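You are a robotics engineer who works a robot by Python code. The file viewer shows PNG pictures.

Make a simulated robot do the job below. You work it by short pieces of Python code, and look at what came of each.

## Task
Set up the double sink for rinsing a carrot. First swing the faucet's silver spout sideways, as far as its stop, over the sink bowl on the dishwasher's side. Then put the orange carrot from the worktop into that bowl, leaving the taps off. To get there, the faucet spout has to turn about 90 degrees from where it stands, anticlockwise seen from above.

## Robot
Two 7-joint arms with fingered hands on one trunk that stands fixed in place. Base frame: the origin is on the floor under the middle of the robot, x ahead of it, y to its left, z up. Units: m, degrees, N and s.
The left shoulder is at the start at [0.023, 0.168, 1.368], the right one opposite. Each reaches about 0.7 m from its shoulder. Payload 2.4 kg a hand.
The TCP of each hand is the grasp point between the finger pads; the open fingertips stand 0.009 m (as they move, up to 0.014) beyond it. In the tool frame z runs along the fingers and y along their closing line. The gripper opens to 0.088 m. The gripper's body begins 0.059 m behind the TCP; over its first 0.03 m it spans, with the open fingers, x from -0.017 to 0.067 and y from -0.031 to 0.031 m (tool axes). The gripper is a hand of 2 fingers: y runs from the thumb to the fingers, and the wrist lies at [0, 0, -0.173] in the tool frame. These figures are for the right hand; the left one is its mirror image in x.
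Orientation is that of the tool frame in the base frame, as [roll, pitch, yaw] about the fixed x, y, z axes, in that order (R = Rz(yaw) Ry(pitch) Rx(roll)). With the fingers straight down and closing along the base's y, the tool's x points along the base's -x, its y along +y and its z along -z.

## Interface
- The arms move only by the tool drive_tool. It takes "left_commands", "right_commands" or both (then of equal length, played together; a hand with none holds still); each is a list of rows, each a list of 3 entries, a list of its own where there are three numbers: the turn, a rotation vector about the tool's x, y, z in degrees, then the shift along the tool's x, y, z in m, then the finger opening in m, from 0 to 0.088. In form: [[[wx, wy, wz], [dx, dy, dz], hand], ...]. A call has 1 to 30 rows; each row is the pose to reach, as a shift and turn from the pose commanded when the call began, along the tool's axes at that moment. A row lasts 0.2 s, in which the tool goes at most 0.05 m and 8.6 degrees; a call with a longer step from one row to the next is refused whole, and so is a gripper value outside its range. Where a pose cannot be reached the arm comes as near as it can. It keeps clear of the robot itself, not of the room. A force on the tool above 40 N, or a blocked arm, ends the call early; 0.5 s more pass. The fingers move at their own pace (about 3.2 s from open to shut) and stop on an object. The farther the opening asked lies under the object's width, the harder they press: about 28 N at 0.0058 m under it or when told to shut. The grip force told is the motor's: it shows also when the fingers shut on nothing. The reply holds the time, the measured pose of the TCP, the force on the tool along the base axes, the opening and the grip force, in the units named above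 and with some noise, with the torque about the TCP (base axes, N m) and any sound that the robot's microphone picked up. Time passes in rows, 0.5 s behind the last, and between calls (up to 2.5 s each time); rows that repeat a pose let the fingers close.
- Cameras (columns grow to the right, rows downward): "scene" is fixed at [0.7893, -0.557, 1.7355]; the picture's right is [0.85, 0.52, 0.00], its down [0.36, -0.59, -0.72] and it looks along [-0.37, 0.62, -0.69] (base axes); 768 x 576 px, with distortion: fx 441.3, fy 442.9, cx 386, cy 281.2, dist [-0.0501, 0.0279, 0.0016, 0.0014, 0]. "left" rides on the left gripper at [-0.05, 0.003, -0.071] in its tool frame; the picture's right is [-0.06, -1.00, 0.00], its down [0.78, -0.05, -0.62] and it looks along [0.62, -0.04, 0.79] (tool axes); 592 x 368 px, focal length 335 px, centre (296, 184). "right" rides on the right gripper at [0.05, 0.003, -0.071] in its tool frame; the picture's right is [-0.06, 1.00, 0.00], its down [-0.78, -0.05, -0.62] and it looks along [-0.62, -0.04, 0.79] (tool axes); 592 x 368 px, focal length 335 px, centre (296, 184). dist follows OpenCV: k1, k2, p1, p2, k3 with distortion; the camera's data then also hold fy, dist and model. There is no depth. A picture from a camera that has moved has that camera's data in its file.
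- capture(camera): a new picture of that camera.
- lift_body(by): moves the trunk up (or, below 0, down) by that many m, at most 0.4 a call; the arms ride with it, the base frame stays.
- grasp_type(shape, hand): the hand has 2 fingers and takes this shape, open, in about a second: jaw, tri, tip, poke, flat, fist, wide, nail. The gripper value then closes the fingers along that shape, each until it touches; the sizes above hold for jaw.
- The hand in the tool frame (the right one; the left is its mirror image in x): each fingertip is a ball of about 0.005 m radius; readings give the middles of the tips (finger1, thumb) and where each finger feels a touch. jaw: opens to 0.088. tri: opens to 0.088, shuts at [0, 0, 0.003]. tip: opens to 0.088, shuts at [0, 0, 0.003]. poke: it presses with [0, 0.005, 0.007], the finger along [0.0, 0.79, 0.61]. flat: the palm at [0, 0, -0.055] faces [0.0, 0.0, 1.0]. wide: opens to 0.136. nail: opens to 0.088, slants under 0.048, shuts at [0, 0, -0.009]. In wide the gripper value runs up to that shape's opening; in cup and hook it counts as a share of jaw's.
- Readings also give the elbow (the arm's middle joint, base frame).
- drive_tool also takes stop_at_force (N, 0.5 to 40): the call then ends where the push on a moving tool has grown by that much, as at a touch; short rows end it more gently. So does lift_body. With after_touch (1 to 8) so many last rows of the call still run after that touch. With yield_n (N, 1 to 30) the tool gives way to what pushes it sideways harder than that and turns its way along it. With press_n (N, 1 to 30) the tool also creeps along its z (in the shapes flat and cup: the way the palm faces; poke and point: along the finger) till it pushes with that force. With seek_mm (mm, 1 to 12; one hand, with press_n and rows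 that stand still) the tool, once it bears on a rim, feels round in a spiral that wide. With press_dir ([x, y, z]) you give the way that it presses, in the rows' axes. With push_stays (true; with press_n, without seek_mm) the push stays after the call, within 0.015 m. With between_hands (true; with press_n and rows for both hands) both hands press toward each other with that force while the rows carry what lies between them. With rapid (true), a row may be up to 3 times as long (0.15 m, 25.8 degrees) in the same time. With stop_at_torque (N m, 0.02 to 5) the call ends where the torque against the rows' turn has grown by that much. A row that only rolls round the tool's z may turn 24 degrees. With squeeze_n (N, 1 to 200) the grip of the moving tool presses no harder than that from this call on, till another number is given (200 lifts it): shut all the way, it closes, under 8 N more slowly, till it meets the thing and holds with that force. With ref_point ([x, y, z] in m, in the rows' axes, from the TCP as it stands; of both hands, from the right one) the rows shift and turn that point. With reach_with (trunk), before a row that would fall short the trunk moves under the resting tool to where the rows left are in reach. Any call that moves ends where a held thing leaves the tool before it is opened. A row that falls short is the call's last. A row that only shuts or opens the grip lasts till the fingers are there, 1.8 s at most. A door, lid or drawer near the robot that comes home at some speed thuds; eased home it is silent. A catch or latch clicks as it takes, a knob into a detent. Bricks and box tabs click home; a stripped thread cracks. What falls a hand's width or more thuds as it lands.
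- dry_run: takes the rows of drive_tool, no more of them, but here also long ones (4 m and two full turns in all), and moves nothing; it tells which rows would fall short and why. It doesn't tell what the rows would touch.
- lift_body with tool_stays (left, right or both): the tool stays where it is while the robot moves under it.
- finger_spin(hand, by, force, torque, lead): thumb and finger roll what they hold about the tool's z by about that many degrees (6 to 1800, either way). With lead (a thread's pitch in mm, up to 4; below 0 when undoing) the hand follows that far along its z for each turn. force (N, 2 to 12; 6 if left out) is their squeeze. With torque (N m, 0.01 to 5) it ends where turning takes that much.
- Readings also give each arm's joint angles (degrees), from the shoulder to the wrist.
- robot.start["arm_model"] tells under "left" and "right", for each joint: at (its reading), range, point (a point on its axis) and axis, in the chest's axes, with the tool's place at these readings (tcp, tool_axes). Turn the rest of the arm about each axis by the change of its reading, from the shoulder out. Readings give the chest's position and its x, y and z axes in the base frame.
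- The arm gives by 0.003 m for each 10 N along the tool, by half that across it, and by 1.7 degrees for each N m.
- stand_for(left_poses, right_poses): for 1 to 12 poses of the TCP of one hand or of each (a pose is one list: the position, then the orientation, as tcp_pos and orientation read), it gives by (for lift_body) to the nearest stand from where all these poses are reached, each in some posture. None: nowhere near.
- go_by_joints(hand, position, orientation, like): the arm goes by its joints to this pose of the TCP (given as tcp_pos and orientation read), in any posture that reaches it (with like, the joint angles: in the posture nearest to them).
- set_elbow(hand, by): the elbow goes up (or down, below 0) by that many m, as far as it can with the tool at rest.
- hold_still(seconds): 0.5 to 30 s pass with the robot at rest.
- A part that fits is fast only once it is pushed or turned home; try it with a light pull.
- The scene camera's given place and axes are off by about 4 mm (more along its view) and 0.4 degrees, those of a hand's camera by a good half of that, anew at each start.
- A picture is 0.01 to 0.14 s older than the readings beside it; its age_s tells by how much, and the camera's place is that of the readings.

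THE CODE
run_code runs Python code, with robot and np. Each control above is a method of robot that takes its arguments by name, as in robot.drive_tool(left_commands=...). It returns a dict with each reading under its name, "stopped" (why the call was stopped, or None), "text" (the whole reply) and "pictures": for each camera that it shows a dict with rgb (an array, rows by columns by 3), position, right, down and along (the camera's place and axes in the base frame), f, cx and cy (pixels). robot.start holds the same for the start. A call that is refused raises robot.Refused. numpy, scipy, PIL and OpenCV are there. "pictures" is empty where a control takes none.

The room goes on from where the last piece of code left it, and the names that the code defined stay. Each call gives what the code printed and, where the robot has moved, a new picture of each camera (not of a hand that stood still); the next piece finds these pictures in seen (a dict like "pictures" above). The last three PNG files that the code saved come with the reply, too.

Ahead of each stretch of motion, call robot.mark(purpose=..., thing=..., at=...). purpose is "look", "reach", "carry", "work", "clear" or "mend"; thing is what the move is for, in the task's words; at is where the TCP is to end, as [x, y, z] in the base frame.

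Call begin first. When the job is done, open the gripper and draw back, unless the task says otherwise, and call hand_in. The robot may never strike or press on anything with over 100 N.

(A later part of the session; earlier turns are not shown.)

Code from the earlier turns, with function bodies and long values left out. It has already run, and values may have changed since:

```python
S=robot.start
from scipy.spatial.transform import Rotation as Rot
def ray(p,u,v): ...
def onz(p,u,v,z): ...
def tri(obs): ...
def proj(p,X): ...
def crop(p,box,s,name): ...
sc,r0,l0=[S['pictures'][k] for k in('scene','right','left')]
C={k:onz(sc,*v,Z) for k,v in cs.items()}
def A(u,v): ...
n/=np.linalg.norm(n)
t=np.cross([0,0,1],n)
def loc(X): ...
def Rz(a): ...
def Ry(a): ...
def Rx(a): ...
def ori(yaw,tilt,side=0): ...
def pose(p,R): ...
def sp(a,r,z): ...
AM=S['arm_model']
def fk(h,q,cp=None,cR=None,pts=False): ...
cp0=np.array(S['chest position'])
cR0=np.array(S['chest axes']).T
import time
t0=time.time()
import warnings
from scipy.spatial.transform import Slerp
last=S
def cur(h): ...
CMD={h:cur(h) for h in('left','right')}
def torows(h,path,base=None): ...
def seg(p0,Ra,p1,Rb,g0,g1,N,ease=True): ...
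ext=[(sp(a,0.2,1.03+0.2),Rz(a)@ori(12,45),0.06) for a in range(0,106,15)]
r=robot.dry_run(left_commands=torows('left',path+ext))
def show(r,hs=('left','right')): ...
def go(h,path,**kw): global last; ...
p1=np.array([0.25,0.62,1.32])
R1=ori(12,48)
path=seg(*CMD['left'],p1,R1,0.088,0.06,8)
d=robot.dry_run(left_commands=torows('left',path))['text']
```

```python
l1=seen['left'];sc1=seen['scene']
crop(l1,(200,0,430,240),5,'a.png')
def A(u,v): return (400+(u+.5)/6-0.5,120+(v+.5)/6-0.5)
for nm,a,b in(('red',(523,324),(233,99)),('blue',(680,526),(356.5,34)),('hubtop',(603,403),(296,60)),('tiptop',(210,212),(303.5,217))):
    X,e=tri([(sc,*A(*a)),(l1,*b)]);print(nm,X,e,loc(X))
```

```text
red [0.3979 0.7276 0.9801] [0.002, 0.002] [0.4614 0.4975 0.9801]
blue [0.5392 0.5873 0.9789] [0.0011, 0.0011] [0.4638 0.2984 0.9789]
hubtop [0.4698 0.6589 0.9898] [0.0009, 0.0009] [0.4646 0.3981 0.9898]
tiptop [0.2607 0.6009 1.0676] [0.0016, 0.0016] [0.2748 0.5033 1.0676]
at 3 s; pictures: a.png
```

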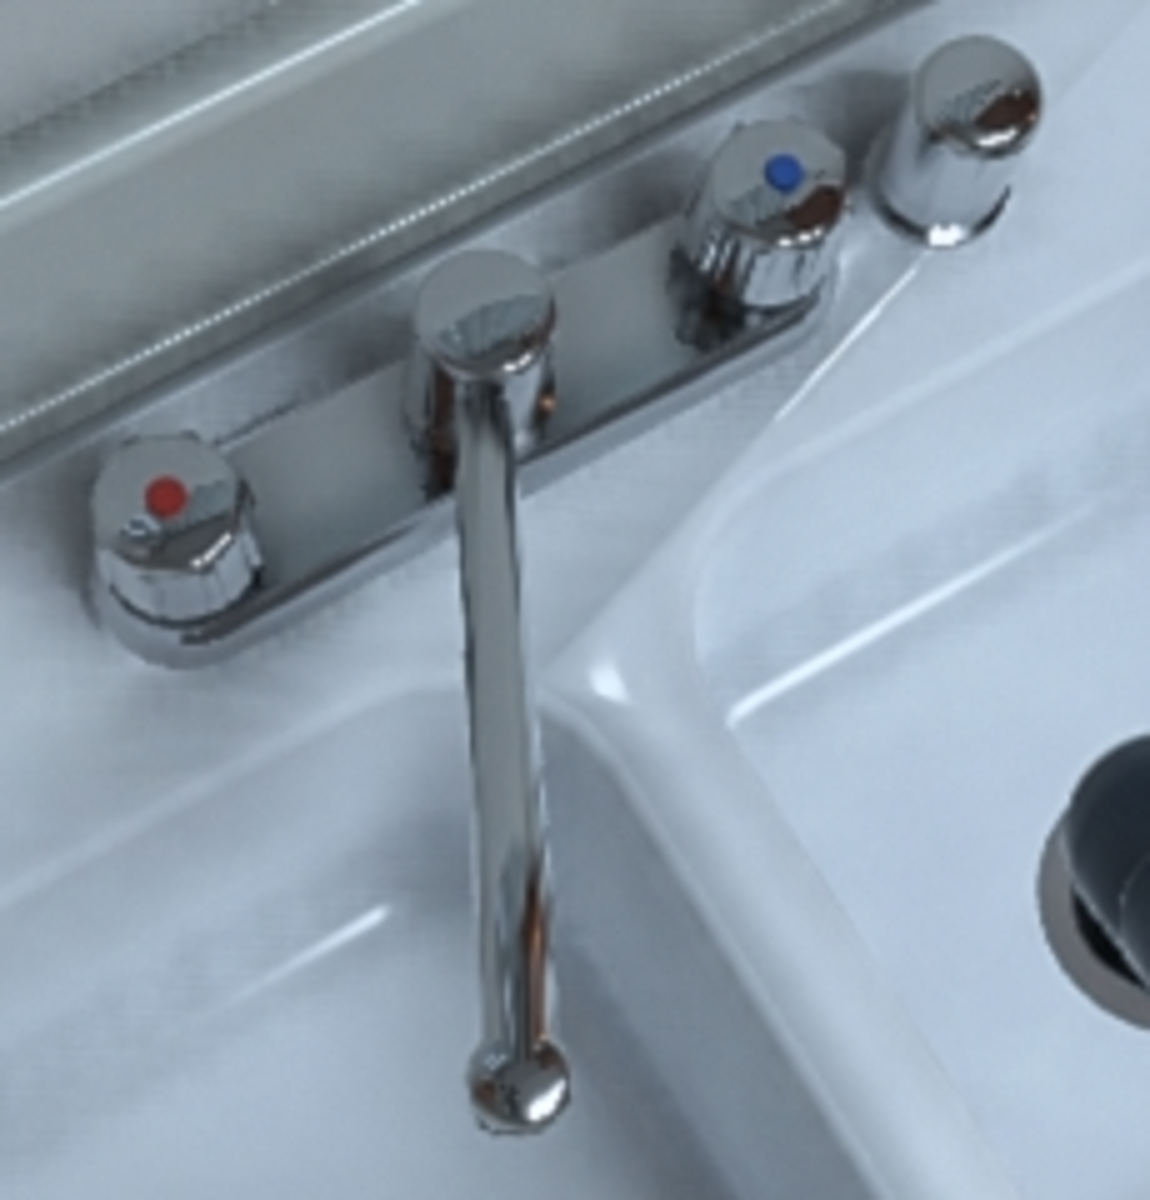

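```python
PV=np.array([0.4692,0.6582])
a0=np.degrees(np.arctan2(PV[1]-0.6009,PV[0]-0.2607));print(a0)
def onplane(p,u,v,a):
    o,d=ray(p,u,v);nn=np.array([-np.sin(np.radians(a)),np.cos(np.radians(a)),0]);X=o+d*((np.r_[PV,0]-o)@nn)/(d@nn)
    return X,np.linalg.norm(X[:2]-PV)
for uv in((555,425),(470,363),(400,310),(340,267),(290,235),(250,220),(210,212),(207,260)):
    print(uv,onplane(sc,*A(*uv),a0))
print('tube dia',14/334.6*(np.array([0.30,0.61,1.06])-l1['position'])@l1['along'])
for r_,z_ in((0.175,1.06),):
  for tilt in(35,45):
    for h0,h1 in((15,109),(15,100),(20,90),(25,85)):
      for by in(0.17,0.22):
        ext=[(sp(a0+94*s,r_,z_+by),ori(h0+(h1-h0)*s,tilt),0.06) for s in np.linspace(0,1,10)]
        print(tilt,h0,h1,by,robot.dry_run(left_commands=torows('left',ext))['text'].split('\n')[0][:150])
```

```text
15.366670335315098
(555, 425) (array([0.4492, 0.6527, 0.9732]), np.float64(0.020764287935514724))
(470, 363) (array([0.4017, 0.6396, 1.0024]), np.float64(0.07003198194267454))
(400, 310) (array([0.363 , 0.629 , 1.0273]), np.float64(0.11017678617826532))
(340, 267) (array([0.3303, 0.62  , 1.047 ]), np.float64(0.14400980182343176))
(290, 235) (array([0.3036, 0.6127, 1.0612]), np.float64(0.1717398217851806))
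(250, 220) (array([0.2828, 0.607 , 1.0665]), np.float64(0.1932915403184169))
(210, 212) (array([0.2623, 0.6013, 1.0679]), np.float64(0.21456283177458094))
(207, 260) (array([0.2628, 0.6015, 1.0402]), np.float64(0.21408172196153089))
tube dia 0.014804063598326358
35 15 109 0.17 left hand would fall short: row 9, 10 (row 9: the arm is stretched; short by 0.005 m and 1.0 degrees; no clear posture reaches the last pose from here
35 15 109 0.22 left hand would fall short: row 9, 10 (row 9: the arm is stretched; short by 0.008 m and 2.0 degrees; no clear posture reaches the last pose from here
35 15 100 0.17 left hand would fall short: row 10 (row 10: the arm is stretched; short by 0.029 m and 9.0 degrees; no clear posture reaches the last pose from here; 
35 15 100 0.22 left hand would fall short: row 10 (row 10: the arm is stretched; short by 0.03 m and 9.0 degrees; no clear posture reaches the last pose from here; i
35 20 90 0.17 left hand would fall short: row 10 (row 10: the arm is stretched; short by 0.019 m and 4.0 degrees; no clear posture reaches the last pose from here; 
35 20 90 0.22 left hand would fall short: row 10 (row 10: joint 1, 2 at its end (1 is at the shoulder); short by 0.027 m and 7.0 degrees; no clear posture reaches t
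35 25 85 0.17 left hand would fall short: row 10 (row 10: the arm is stretched; short by 0.015 m and 3.0 degrees; no clear posture reaches the last pose from here; 
35 25 85 0.22 left hand would fall short: row 10 (row 10: joint 1, 2 at its end (1 is at the shoulder); short by 0.023 m and 5.0 degrees; no clear posture reaches t
45 15 109 0.17 left hand would fall short: row 10 (row 10: joint 7 at its end (1 is at the shoulder); short by 0.034 m and 10.0 degrees; no clear posture reaches the
45 15 109 0.22 left hand would fall short: row 9, 10 (row 9: the arm is stretched; short by 0.003 m and 1.0 degrees; no clear posture reaches the last pose from here
45 15 100 0.17 left hand would fall short: row 10 (row 10: the arm is stretched; short by 0.023 m and 7.0 degrees; no clear posture reaches the last pose from here; 
45 15 100 0.22 left hand would fall short: row 10 (row 10: the arm is stretched; short by 0.023 m and 7.0 degrees; no clear posture reaches the last pose from here; 
45 20 90 0.17 left hand would fall short: row 10 (row 10: the arm is stretched; short by 0.011 m and 3.0 degrees; no clear posture reaches the last pose from here; 
45 20 90 0.22 left hand would fall short: row 10 (row 10: the arm is stretched; short by 0.012 m and 3.0 degrees; no clear posture reaches the last pose from here; 
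45 25 85 0.17 left hand would fall short: row 10 (row 10: the arm is stretched; short by 0.006 m and 1.0 degrees; no clear posture reaches the last pose from here; 
45 25 85 0.22 left hand would fall short: row 10 (row 10: the arm is stretched; short by 0.006 m and 1.0 degrees; no clear posture reaches the last pose from here;
at 3 s; pictures: scene
```

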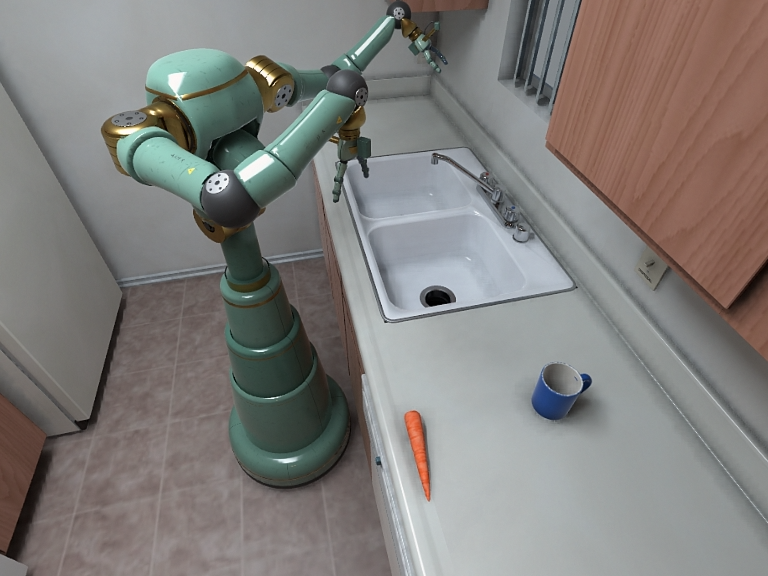

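```python
for tilt in(35,42,50):
    for side in(-22,-28,-35):
        ext=[(sp(a,0.19,1.066+0.2),ori(a,tilt,side),0.06) for a in np.linspace(a0,110,20)]
        print(tilt,side,robot.dry_run(left_commands=torows('left',ext))['text'].split('\n')[0][:150])
```

```text
35 -22 left hand would fall short: row 20 (row 20: joint 7 at its end (1 is at the shoulder); short by 0.011 m and 3.0 degrees; no clear posture reaches the 
35 -28 left hand would fall short: row 20 (row 20: joint 7 at its end (1 is at the shoulder); short by 0.005 m and 2.0 degrees; another posture of the arm re
35 -35 every row is in reach
42 -22 left hand would fall short: row 20 (row 20: joint 7 at its end (1 is at the shoulder); short by 0.014 m and 4.0 degrees; no clear posture reaches the 
42 -28 left hand would fall short: row 20 (row 20: joint 7 at its end (1 is at the shoulder); short by 0.013 m and 4.0 degrees; another posture of the arm re
42 -35 left hand would fall short: row 20 (row 20: joint 7 at its end (1 is at the shoulder); short by 0.01 m and 3.0 degrees; another posture of the arm rea
50 -22 left hand would fall short: row 19, 20 (row 19: joint 7 at its end (1 is at the shoulder); short by 0.005 m and 2.0 degrees; no clear posture reaches 
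50 -28 left hand would fall short: row 19, 20 (row 19: joint 7 at its end (1 is at the shoulder); short by 0.004 m and 1.0 degrees; no clear posture reaches 
50 -35 left hand would fall short: row 19, 20 (row 19: joint 7 at its end (1 is at the shoulder); short by 0.005 m and 2.0 degrees; another posture of the ar
at 3 s; pictures: scene
```

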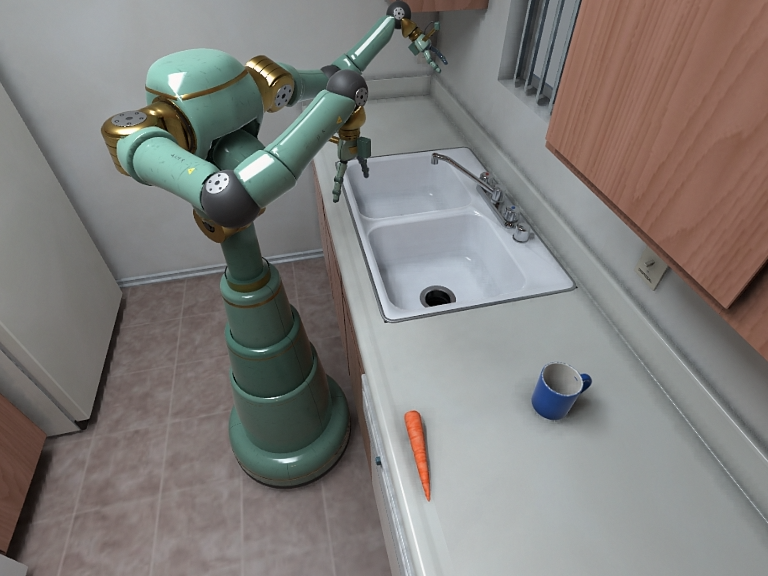

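```python
import re
angs=np.r_[np.linspace(a0,100,12),np.arange(102,122,2)]
for by in(0.16,0.2,0.25):
  for tilt in(22,30,38):
    out=[]
    for side in(-28,-35,-42):
        ext=[(sp(a,0.19,1.066+by),ori(a,tilt,side),0.06) for a in angs]
        tx=robot.dry_run(left_commands=torows('left',ext))['text'].split('\n')[0]
        m=re.search(r'\(row (\d+): ([^;(]*)',tx)
        out.append((side,'ok' if not m else (round(angs[int(m.group(1))-1]),m.group(2))))
    print(by,tilt,out)
```

```text
0.16 22 [(-28, (114, 'joint 7 at its end ')), (-35, (15, 'joint 1, 5 at its end ')), (-42, (15, 'joint 1, 5 at its end '))]
0.16 30 [(-28, (112, 'joint 7 at its end ')), (-35, (112, 'joint 7 at its end ')), (-42, (15, 'the arm is stretched'))]
0.16 38 [(-28, (108, 'joint 7 at its end ')), (-35, (110, 'joint 7 at its end ')), (-42, (110, 'joint 7 at its end '))]
0.2 22 [(-28, (114, 'joint 7 at its end ')), (-35, (15, 'the arm is stretched')), (-42, (15, 'the arm is stretched'))]
0.2 30 [(-28, (112, 'joint 7 at its end ')), (-35, (114, 'joint 7 at its end ')), (-42, (15, 'the arm is stretched'))]
0.2 38 [(-28, (110, 'joint 7 at its end ')), (-35, (110, 'joint 7 at its end ')), (-42, (110, 'joint 7 at its end '))]
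0.25 22 [(-28, (112, 'joint 7 at its end ')), (-35, (15, 'the arm is stretched')), (-42, (15, 'the arm is stretched'))]
0.25 30 [(-28, (110, 'joint 7 at its end ')), (-35, (114, 'joint 7 at its end ')), (-42, (15, 'the arm is stretched'))]
0.25 38 [(-28, (110, 'joint 7 at its end ')), (-35, (110, 'joint 7 at its end ')), (-42, (112, 'joint 7 at its end '))]
at 3 s; pictures: scene
```

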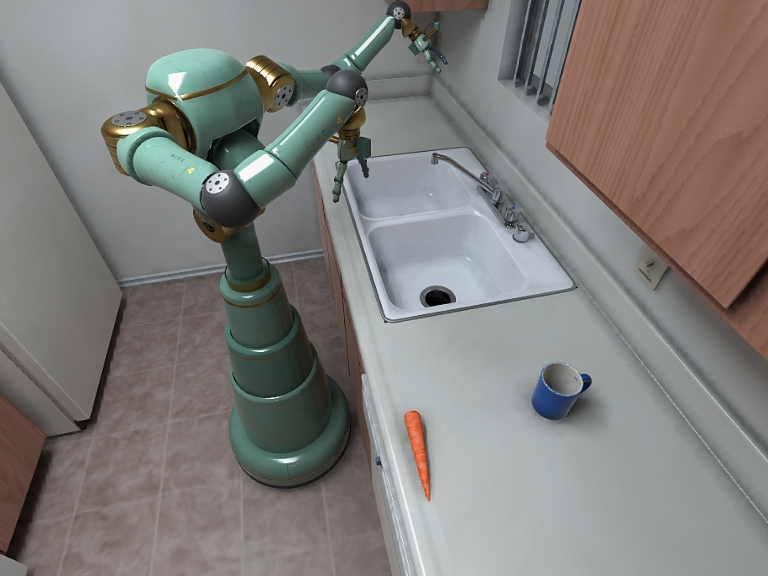

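```python
robot.mark(purpose='reach',thing="faucet's silver spout",at=[0.25,0.62,1.13])
last=robot.lift_body(by=-0.19);show(last)
```

```text
stopped None clock 5.7
  left_tcp_pos [0.2479, 0.6169, 1.1296]
  left_orientation [-179.9, 48.3, -167.8]
  left_force [1.0, 0.1, -0.8]
  left_torque [0.0, 0.01, -0.01]
  left_opening 0.0614
  left_grasp_force 0.0
  left_shape jaw
  left_fingertips [[-0.0002, 0.0363, 0.0039], [0.0005, -0.0356, 0.0036]]
  left_joint angles [9.4, 61.9, 70.6, 79.7, 56.6, -103.5, 57.0]
  left_elbow [0.0555, 0.4181, 1.0727]
  right_tcp_pos [0.3564, 0.0224, 1.1002]
  right_orientation [-180.0, 0.0, -180.0]
  right_force [-0.1, 0.3, 0.1]
  right_torque [0.03, -0.02, 0.0]
  right_opening 0.0881
  right_grasp_force 0.1
  right_shape jaw
  right_fingertips [[0.0001, 0.0491, 0.0042], [0.0001, -0.05, 0.0041]]
  right_joint angles [89.1, 12.4, -64.1, 98.0, 88.9, -115.3, -5.6]
  right_elbow [0.3039, -0.1995, 1.1685]
  trunk travel left (down, up) [-0.407, 0.443]
  chest position [0.0175, 0.0024, 1.1781]
  chest axes [[0.998, -0.0001, -0.063], [0.0, 1.0, -0.0019], [0.063, 0.0019, 0.998]]
at 6 s; pictures: scene, right, left
```

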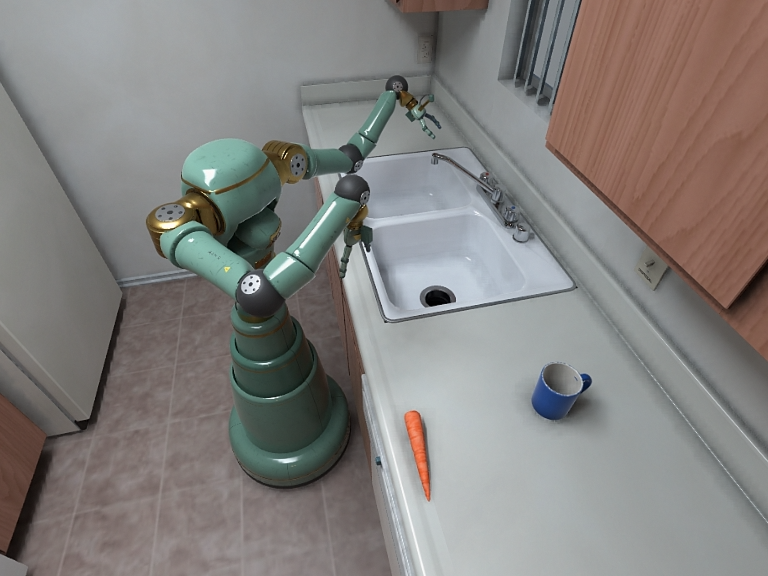

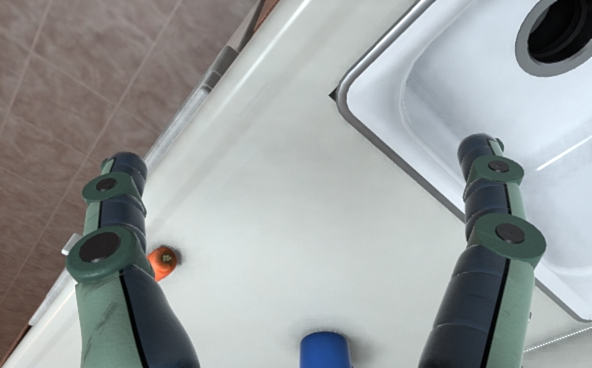

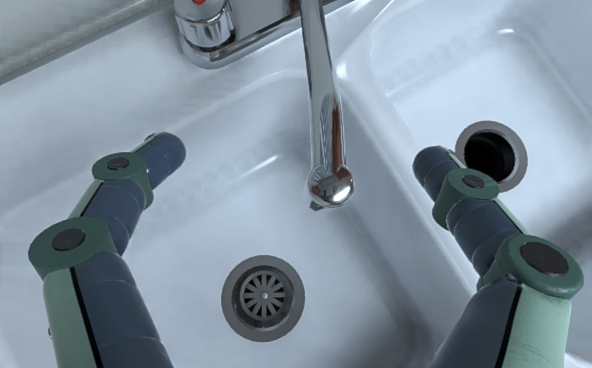

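```python
l2=seen['left'];r2=seen['right']
crop(l2,(260,0,400,230),5,'a.png');crop(sc,(420,140,470,180),24,'b.png')
print(tri([(sc,*A(210,212)),(l1,303.5,217),(l2,331,184.5)]))
print(tri([(l1,303.5,217),(l2,331,184.5)]))
print(tri([(sc,*A(210,212)),(l2,331,184.5)]))
print('red',tri([(sc,*A(523,324)),(l1,232.6,98.8),(l2,198,0)]))
print('drainL',tri([(l0,162,22),(l1,268,281),(l2,264.5,296)]))
print('drainR',tri([(sc,437.5,297),(r0,492,3),(l2,491,156),(r2,562,30)]))
print('carrot top',tri([(r0,203,162),(r2,166.5,257.5)]))
for r_,z_ in((0.11,1.027),(0.144,1.047),(0.172,1.061),(0.193,1.0665),(0.215,1.068)):
    print(r_,proj(l2,sp(a0,r_,z_)))
```

```text
(array([0.2601, 0.6009, 1.0673]), [0.0022, 0.0011, 0.0012])
(array([0.2597, 0.6001, 1.0634]), [0.0001, 0.0001])
(array([0.2605, 0.6014, 1.0672]), [0.0017, 0.0017])
red (array([0.397 , 0.7286, 0.978 ]), [0.0032, 0.001, 0.0027])
drainL (array([0.1522, 0.6189, 0.7274]), [0.0019, 0.0015, 0.001])
drainR (array([0.4299, 0.3418, 0.7442]), [0.0045, 0.002, 0.0012, 0.0048])
carrot top (array([ 0.5959, -0.138 ,  0.9265]), [0.0, 0.0])
0.11 [315.6904  25.8723]
0.144 [321.1795  58.5184]
0.172 [326.2928  95.2462]
0.193 [329.3392 132.2566]
0.215 [331.4563 177.7273]
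at 6 s; pictures: a.png, b.png
```

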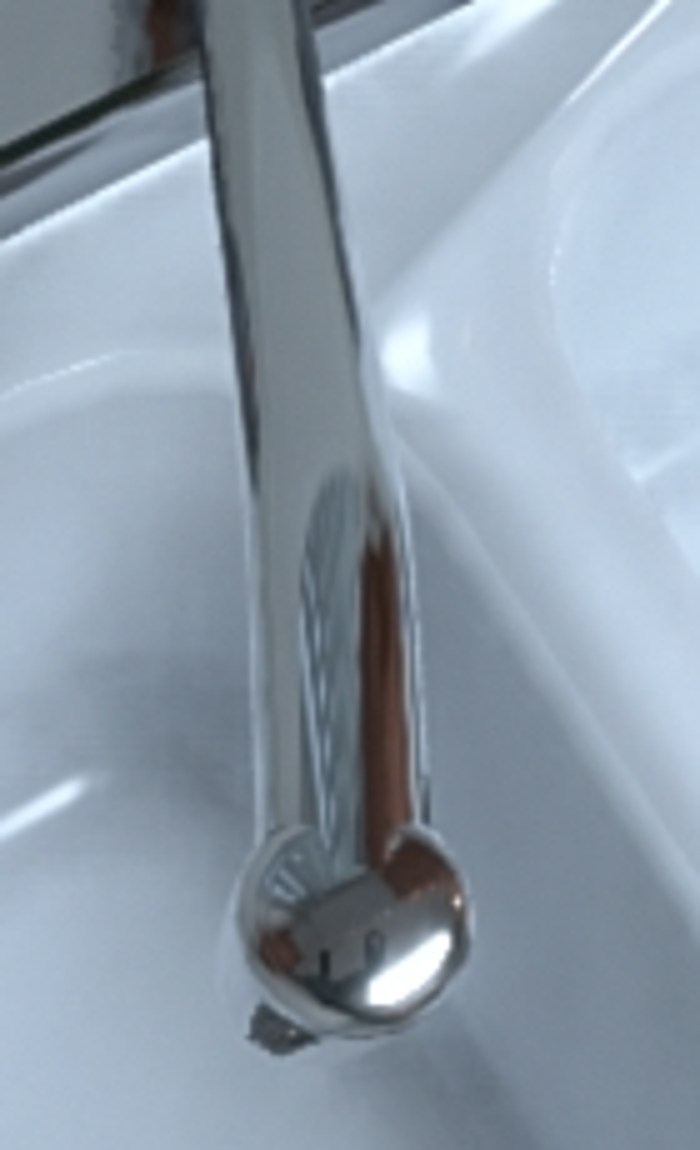

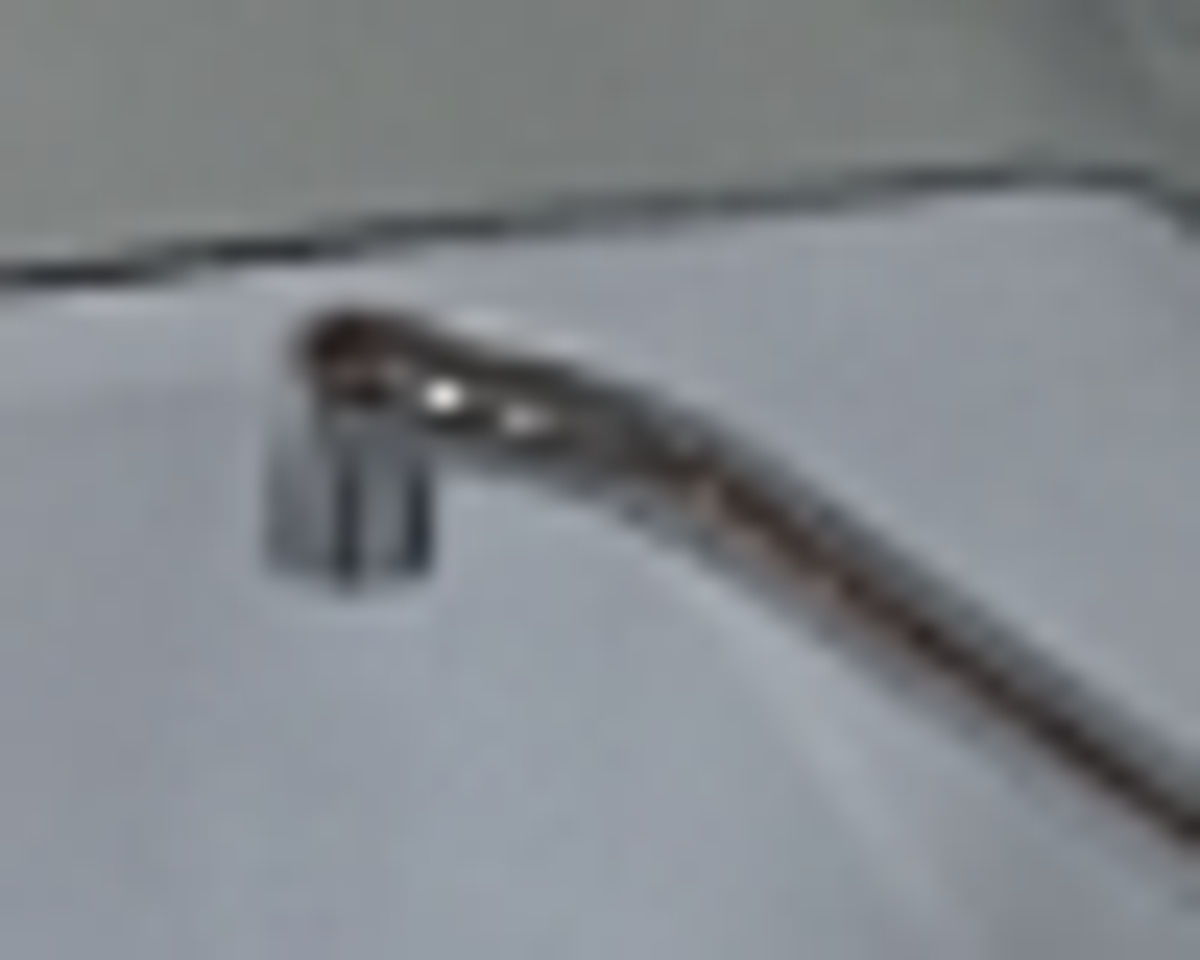

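```python
a0=np.degrees(np.arctan2(PV[1]-0.6003,PV[0]-0.260));print(a0)
CMD={h:cur(h) for h in('left','right')}
RG,ZG=0.19,1.0632
def gp(a):
    return sp(a,RG,ZG),ori(a,33,-29)@Rz(-3+9*(a-a0)/90)
pg,Rg=gp(a0)
p0,Ra=CMD['left']
N=8;sl=Slerp([0,1],Rot.from_matrix([Ra,Rg]));ctrl=pg-0.04*Rg[:,2]
path=[]
for i in range(1,N+1):
    s=i/N;e=0.5*s+0.5*(3*s*s-2*s**3)
    path.append(((1-e)**2*p0+2*e*(1-e)*ctrl+e*e*pg,sl(min(1,i/6)).as_matrix(),0.06-0.025*s))
tube=np.array([sp(a0,r_,np.interp(r_,[0.11,0.144,0.172,0.193,0.217],[1.025,1.045,1.059,1.064,1.065])) for r_ in np.linspace(0.11,0.217,40)])
for p,R,g in path:
    print([round(float(np.min(np.linalg.norm(tube-(p+R@np.array([0,sg*(g/2+0.005),0.003])),axis=1))),3) for sg in(1,-1)])
ext=[(*gp(a),0.03) for a in np.linspace(a0+5,114,18)]
d=robot.dry_run(left_commands=torows('left',path+ext))['text'];print(d)
if d.startswith('every'):
    robot.mark(purpose='reach',thing="faucet's silver spout",at=list(pg))
    go('left',path);print(pg)
```

```text
15.470419620852569
[0.074, 0.061]
[0.064, 0.055]
[0.053, 0.048]
[0.043, 0.041]
[0.034, 0.034]
[0.027, 0.028]
[0.024, 0.024]
[0.022, 0.023]
left hand would fall short: row 26 (row 26: joint 7 at its end (1 is at the shoulder); short by 0.006 m and 2.0 degrees; another posture of the arm reaches the last pose; with reach_with the robot looks for a place from which the rows are in reach)
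left fingertips at the last pose, as now bent (base frame): [[0.515, 0.478, 1.045], [0.577, 0.498, 1.076]]
at 6 s; pictures: scene
```

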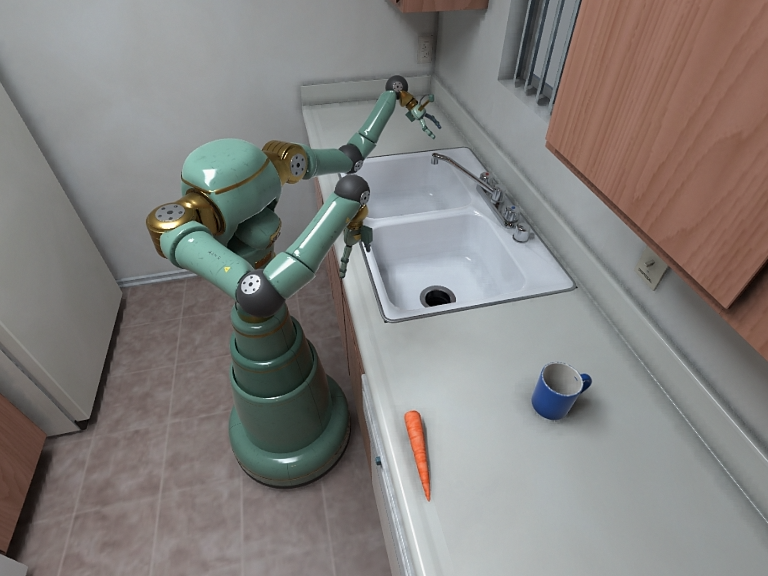

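```python
robot.mark(purpose='reach',thing="faucet's silver spout",at=list(pg))
go('left',path);print(pg)
```

```text
stopped None clock 7.8
  left_tcp_pos [0.2856, 0.6094, 1.0643]
  left_orientation [-145.3, 26.6, -144.4]
  left_force [0.5, -0.2, 0.1]
  left_torque [-0.01, -0.02, -0.01]
  left_opening 0.0345
  left_grasp_force 0.1
  left_shape jaw
  left_fingertips [[0.0004, 0.0224, 0.003], [0.0002, -0.0231, 0.0038]]
  left_joint angles [23.8, 71.0, 43.4, 45.0, 70.3, -103.8, 67.7]
  left_elbow [0.0789, 0.4296, 1.117]
  left joints allow a turn about the tool's z of [240.0, -110.0]
  trunk travel left (down, up) [-0.407, 0.443]
  chest position [0.0179, 0.0026, 1.178]
  chest axes [[0.998, -0.0001, -0.0633], [0.0, 1.0, -0.0021], [0.0633, 0.0021, 0.998]]
[0.2861 0.6075 1.0632]
at 8 s; pictures: scene, left
```

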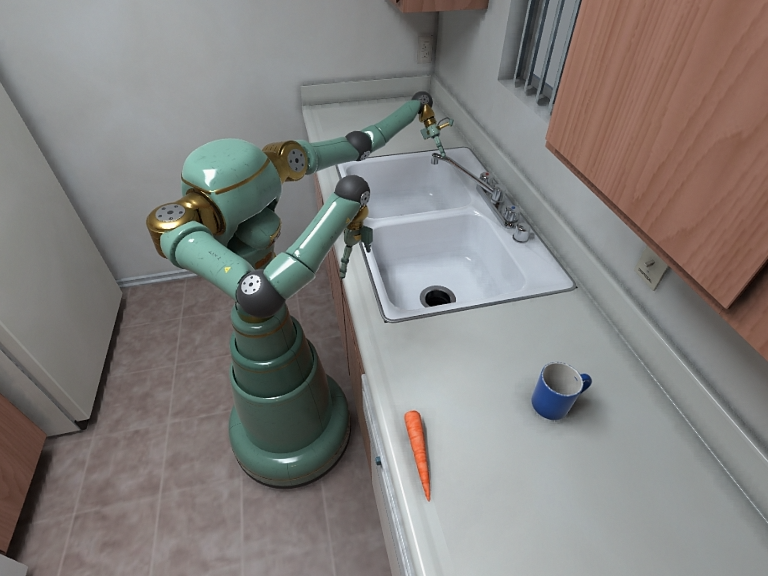

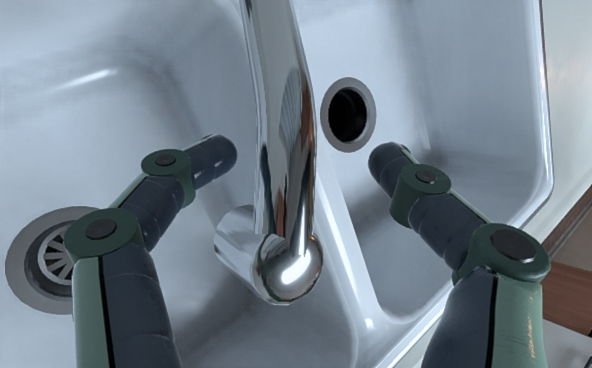

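```python
l3=seen['left'];crop(l3,(180,100,430,320),5,'a.png')
X,e=tri([(l1,303.5,217),(l2,331,184.5),(l3,285,266)]);print(X,e)
p,R=cur('left')
print('tips px',[proj(l3,p+R@np.array(f)) for f in last['left_fingertips']])
print('model tube',proj(l3,pg),proj(l3,sp(a0,0.15,1.048)))
print('drainR',tri([(r0,492,3),(l2,491,156),(l3,348,114.5)]),tri([(sc,437.5,297),(l2,491,156),(l3,348,114.5)]))
```

```text
[0.2593 0.6004 1.0615] [0.0007, 0.0009, 0.0016]
tips px [array([214.5918, 152.3276]), array([384.6981, 158.7828])]
model tube [303.4174 162.1421] [287.8341  21.1884]
drainR (array([0.4311, 0.343 , 0.7399]), [0.0017, 0.0021, 0.0028]) (array([0.4281, 0.3465, 0.7451]), [0.0003, 0.0027, 0.0026])
at 8 s; pictures: a.png
```

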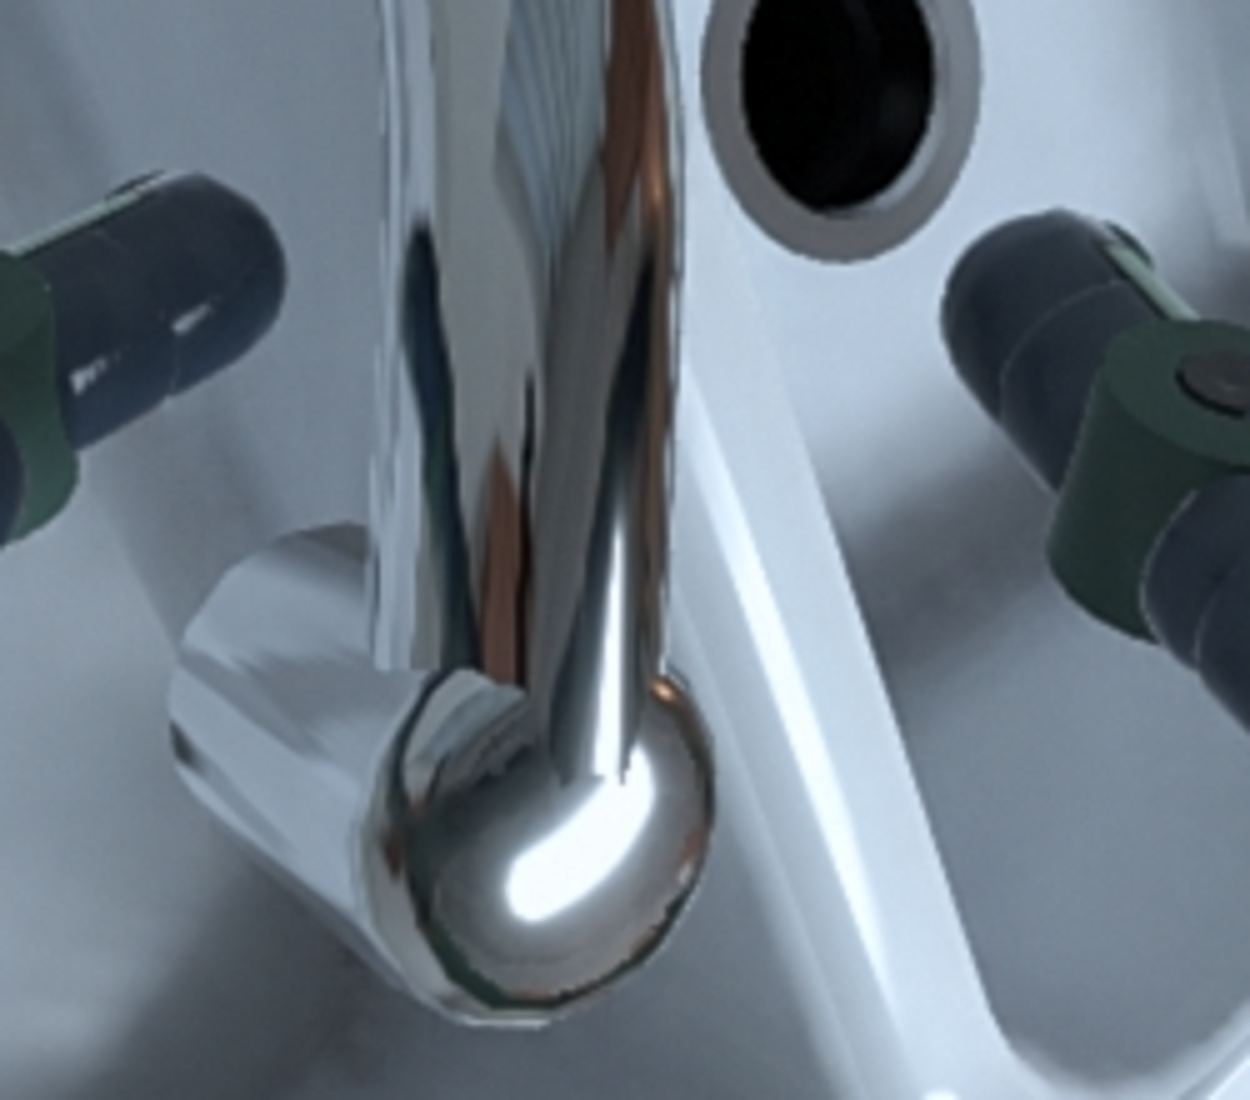

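```python
p0,Ra=CMD['left'];pn=p0+Ra@np.array([0,0.0042,0.0012])
robot.mark(purpose='reach',thing="faucet's silver spout",at=list(pn))
go('left',[(pn,Ra,0.028),(pn,Ra,0.0)],squeeze_n=10)
```

```text
stopped None clock 9.4
  left_tcp_pos [0.2847, 0.6121, 1.0622]
  left_orientation [-145.3, 26.6, -144.4]
  left_force [1.2, 1.5, 1.8]
  left_torque [0.0, 0.0, 0.01]
  left_opening 0.0123
  left_grasp_force 9.8
  left_shape jaw
  left_fingertips [[-0.0006, 0.0104, 0.0024], [-0.0001, -0.0096, 0.0025]]
  left_touch [[0.0005, 0.0081, 0.004], [0.0013, -0.0064, 0.0041]]
  left_joint angles [25.3, 71.8, 41.3, 42.4, 70.7, -102.9, 66.2]
  left_elbow [0.0786, 0.4288, 1.1227]
  left joints allow a turn about the tool's z of [240.0, -110.0]
  trunk travel left (down, up) [-0.407, 0.443]
  chest position [0.0186, 0.0023, 1.1787]
  chest axes [[0.998, -0.0002, -0.0634], [0.0001, 1.0, -0.002], [0.0634, 0.002, 0.998]]
at 9 s; pictures: scene, left
```

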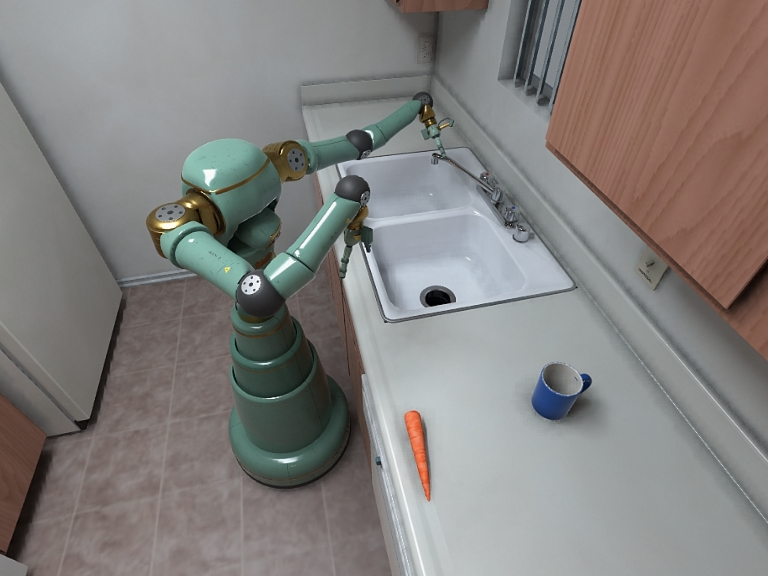

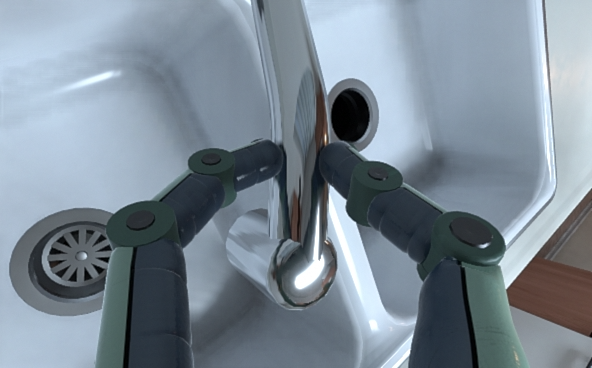

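```python
PG=np.array([0.2853,0.6124,1.0617]);RGm=CMD['left'][1];CMD['left']=(PG,RGm)
P3=np.r_[PV,0]
def arc(d): return P3+Rz(d)@(PG-P3),Rz(d)@RGm@Rz(8*d/90)
N=20;path=[]
for i in range(1,N+1):
    s=i/N;e=0.4*s+0.6*(3*s*s-2*s**3);path.append((*arc(78*e),0.0))
d=robot.dry_run(left_commands=torows('left',path))['text'];print(d)
if d.startswith('every'):
    robot.mark(purpose='work',thing="faucet's silver spout",at=list(arc(90)[0]))
    go('left',path);print(path[-1][0])
```

```text
every row is in reach
left fingertips at the last pose, as now bent (base frame): [[0.467, 0.47, 1.054], [0.485, 0.47, 1.062]]
stopped None clock 13.8
  left_tcp_pos [0.4756, 0.4693, 1.0626]
  left_orientation [-148.1, 31.0, -72.4]
  left_force [-1.2, 8.1, 8.3]
  left_torque [0.03, -0.04, 0.04]
  left_opening 0.0116
  left_grasp_force 10.3
  left_shape jaw
  left_fingertips [[-0.0002, 0.0088, 0.002], [-0.0001, -0.0096, 0.0025]]
  left_touch [[0.0011, 0.0072, 0.0063], [0.0014, -0.0067, 0.0042]]
  left_joint angles [48.9, 33.4, 5.6, 84.2, -4.7, -98.6, 163.8]
  left_elbow [0.2141, 0.3185, 1.0378]
  left joints allow a turn about the tool's z of [360.0, -50.0]
  trunk travel left (down, up) [-0.407, 0.443]
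  chest position [0.0187, 0.0034, 1.1763]
  chest axes [[0.998, 0.0001, -0.0636], [-0.0002, 1.0, -0.0018], [0.0636, 0.0018, 0.998]]
[0.4758 0.4688 1.0617]
at 14 s; pictures: scene, left
```

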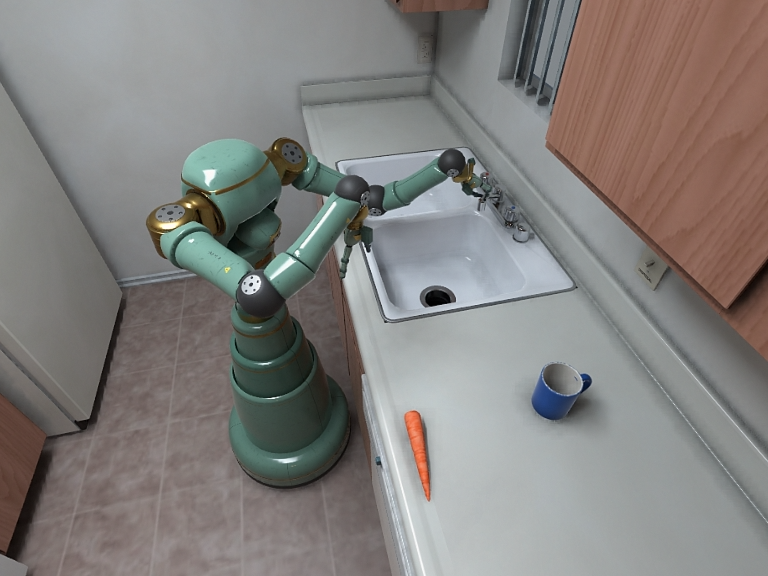

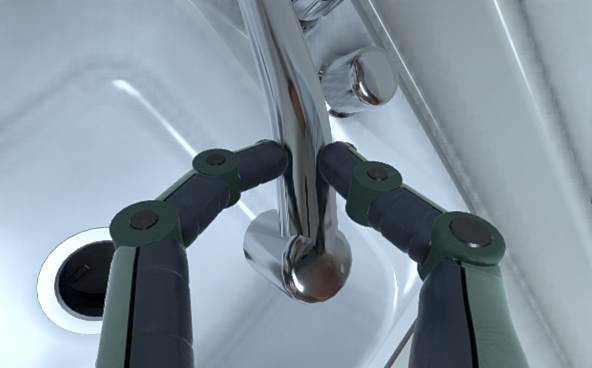

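```python
l4=seen['left']
def arc2(d):
    k=min(1,(d-78)/5)
    p,R=arc(d);u=(P3-p)*[1,1,0];u/=np.linalg.norm(u)
    return p+k*(0.0013*u+np.array([0,0,0.0015])),R@Rz(3*(d-78)/20)
path=[(*arc2(d),0.0) for d in np.arange(79.25,98.1,1.25)]
d=robot.dry_run(left_commands=torows('left',path))['text'];print(d)
if d.startswith('every'):
    robot.mark(purpose='work',thing="faucet's silver spout",at=list(arc2(90)[0]))
    go('left',path,stop_at_force=7)
    p=cur('left')[0];print(np.degrees(np.arctan2(PV[1]-p[1],PV[0]-p[0])),np.degrees(np.arctan2(PV[1]-PG[1],PV[0]-PG[0])))
```

```text
every row is in reach
left fingertips at the last pose, as now bent (base frame): [[0.531, 0.483, 1.056], [0.548, 0.488, 1.063]]
stopped stopped in row 11 (left hand): the force on the tool changed by as much as was asked; the commanded pose now lies on the row's line, as far along as the tool got clock 16.6
  left_tcp_pos [0.5118, 0.4747, 1.0657]
  left_orientation [-149.9, 32.2, -63.7]
  left_force [-1.8, 1.5, 4.6]
  left_torque [-0.01, 0.02, 0.03]
  left_opening 0.0116
  left_grasp_force 5.2
  left_shape jaw
  left_fingertips [[0.0001, 0.0099, 0.0022], [-0.0006, -0.0075, 0.0016]]
  left_touch [[0.0033, 0.0085, 0.0071], [0.0016, -0.0044, 0.0045]]
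  left_joint angles [63.0, 21.9, 11.4, 62.7, -27.7, -90.8, 164.3]
  left_elbow [0.2621, 0.2754, 1.0764]
  left joints allow a turn about the tool's z of [360.0, -20.0]
  trunk travel left (down, up) [-0.407, 0.443]
  chest position [0.0188, 0.002, 1.179]
  chest axes [[0.998, -0.0002, -0.0635], [0.0001, 1.0, -0.0009], [0.0635, 0.0008, 0.998]]
  stopped in row 11 (left hand) the force on the tool changed by as much as was asked; the commanded pose now lies on the row's line, as far along as the tool got
103.06984695295463 13.984916318028302
at 17 s; pictures: scene, left
```

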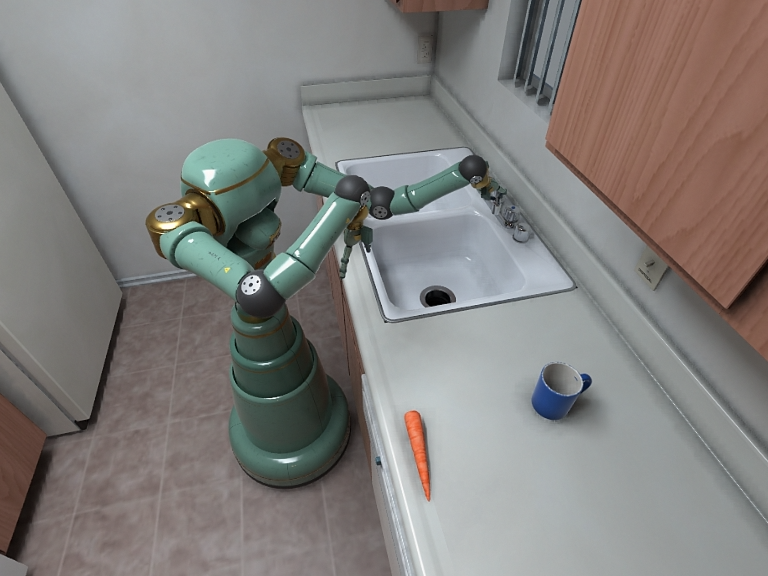

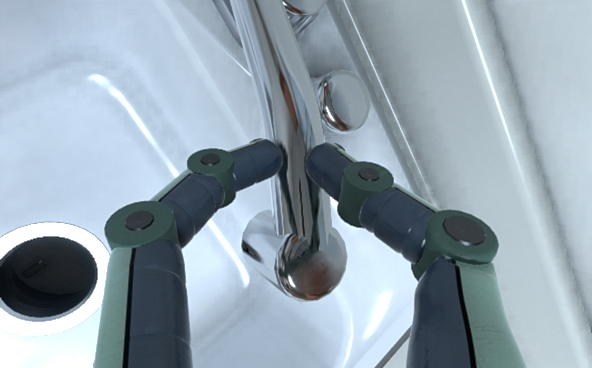

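```python
l5=seen['left']
p,R=CMD['left'];pb=p.copy()
pn=P3+Rz(0.65)@(p-P3)
robot.mark(purpose='work',thing="faucet's silver spout",at=list(pn))
go('left',[((p+pn)/2,R,0.0),(pn,R,0.0)]);print(pb,pn)
```

```text
stopped None clock 17.3
  left_tcp_pos [0.5128, 0.4735, 1.0654]
  left_orientation [-150.4, 32.3, -63.2]
  left_force [-6.1, 0.3, 7.1]
  left_torque [-0.02, -0.01, 0.03]
  left_opening 0.0098
  left_grasp_force 4.8
  left_shape jaw
  left_fingertips [[0.0003, 0.0104, 0.0026], [0.0001, -0.0055, 0.0011]]
  left_touch [[0.0019, 0.0093, 0.0076], [0.0018, -0.0043, 0.0033]]
  left_joint angles [64.2, 21.8, 11.0, 60.4, -28.5, -90.5, 165.1]
  left_elbow [0.2664, 0.276, 1.0796]
  left joints allow a turn about the tool's z of [360.0, -10.0]
  trunk travel left (down, up) [-0.407, 0.443]
  chest position [0.0168, 0.0008, 1.1786]
  chest axes [[0.9981, 0.0002, -0.0623], [-0.0002, 1.0, -0.0004], [0.0623, 0.0004, 0.9981]]
[0.5118 0.4747 1.0657] [0.5139 0.4752 1.0657]
at 17 s; pictures: scene
```

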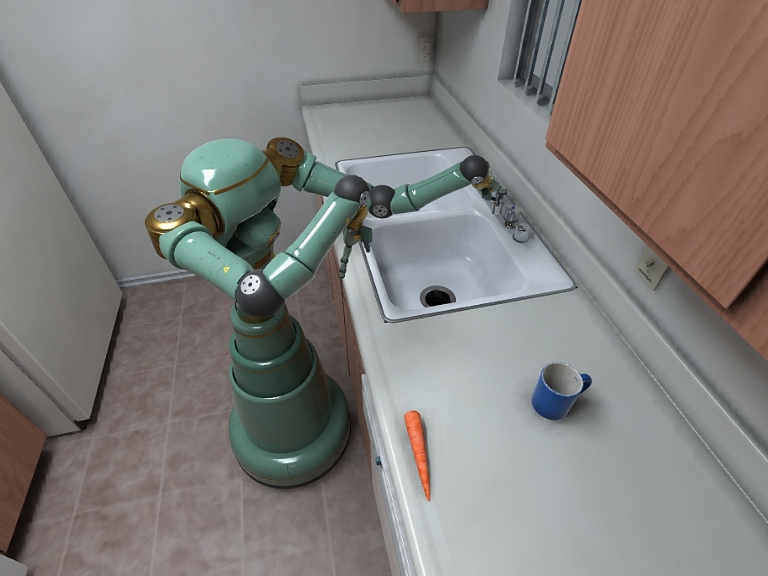

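```python
from scipy.optimize import minimize
def chest(by):
    th=0.063+0.77*(-by-0.19)
    return np.array([0.0023+0.245*np.sin(th),0.002,1.368+by]),Ry(np.degrees(th))
def unloc(a,b,z): return np.r_[(C['fr']+a*n+b*t)[:2],z]
def clear(X):
    # signed distance to worktop with the near bowl cut out
    a,b,z=loc(X);rc=0.06
    ins=0.008+0.15*max(0,0.92-z)
    q=np.array([abs(a-0.21)-(0.188-rc),abs(b-0.194)-(0.175-rc)])
    din=-(np.linalg.norm(np.maximum(q,0))+min(q.max(),0)-rc)-ins
    dh=max(din,-0.082-a);dz=z-0.92
    if dh>0 and dz>0: return np.hypot(dh,dz)
    return max(dh,dz)
def armclear(tp,tR,P):
    out=[]
    for s in np.linspace(0,1,6): out.append(clear(P[1]+(P[3]-P[1])*s)-0.043)
    for s in np.linspace(0,1,14): out.append(clear(P[3]+(P[5]-P[3])*s)-(0.041-0.009*s))
    for zz in(-0.14,-0.11,-0.08): out.append(clear(tp+tR@[0,0,zz])-0.034)
    out.append(clear(tp+tR@[0.055,0,-0.075])-0.02)
    for sg in(1,-1):
        out.append(clear(tp+tR@[0,sg*0.035,-0.03])-0.01);out.append(clear(tp+tR@[0,sg*0.03,0])-0.008)
    return np.array(out)
rng=np.array(AM['right']['range'])+[[3,-3]]
for by in(-0.25,-0.3,-0.35,-0.4,-0.45):
    cp,cR=chest(by);best=None
    for q0 in([90,-15,-60,50,60,-60,0],[100,-18,-100,40,90,-50,0],[80,-18,-90,40,90,-50,90]):
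        f=lambda q:fk('right',q*50,cp,cR)[0][2]
        c=lambda q:armclear(*fk('right',q*50,cp,cR,True))-0.012
        r=minimize(f,np.array(q0)/50,constraints={'type':'ineq','fun':c},bounds=rng/50,method='SLSQP',options={'maxiter':80})
        if c(r.x).min()>-0.001 and(best is None or r.fun<best.fun):best=r
    tp,tR,P=fk('right',best.x*50,cp,cR,True)
    print(by,loc(tp),'q',(best.x*50).round(),'elbow',loc(P[3]),'wrist',loc(P[5]),tR[:,2])
```

```text
-0.25 [0.1226 0.0865 0.7943] q [ 73. -20. -91.  38.  68. -58.  56.] elbow [-0.1747  0.0328  1.0196] wrist [0.0646 0.0758 0.9571] [ 0.1959  0.2788 -0.9402]
-0.3 [0.0967 0.0931 0.7819] q [  94.  -20. -115.   49.  104.  -60.   70.] elbow [-0.1563  0.0111  1.0343] wrist [0.0711 0.0794 0.9525] [ 0.0501  0.16   -0.9859]
-0.35 [-0.4048  0.0925  0.3197] q [  6.  -3.  38.   9. -94.   0.  90.] elbow [-0.4052  0.0925  0.7433] wrist [-0.4072  0.1035  0.4924] [ 0.0544 -0.0357 -0.9979]
-0.4 [-0.398   0.0869  0.2685] q [  17.   -4.  137.   12. -161.    6.   90.] elbow [-0.3978  0.0889  0.6927] wrist [-0.3963  0.091   0.4416] [ 0.0094 -0.0242 -0.9997]
-0.45 [-0.3919  0.0805  0.2178] q [ 18.  -5. 122.  12.  -0.  -6.  -1.] elbow [-0.3919  0.0804  0.6421] wrist [-0.3918  0.0804  0.391 ] [-0.0006 -0.0002 -1.    ]
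at 17 s; pictures: none, as the robot has not moved
```

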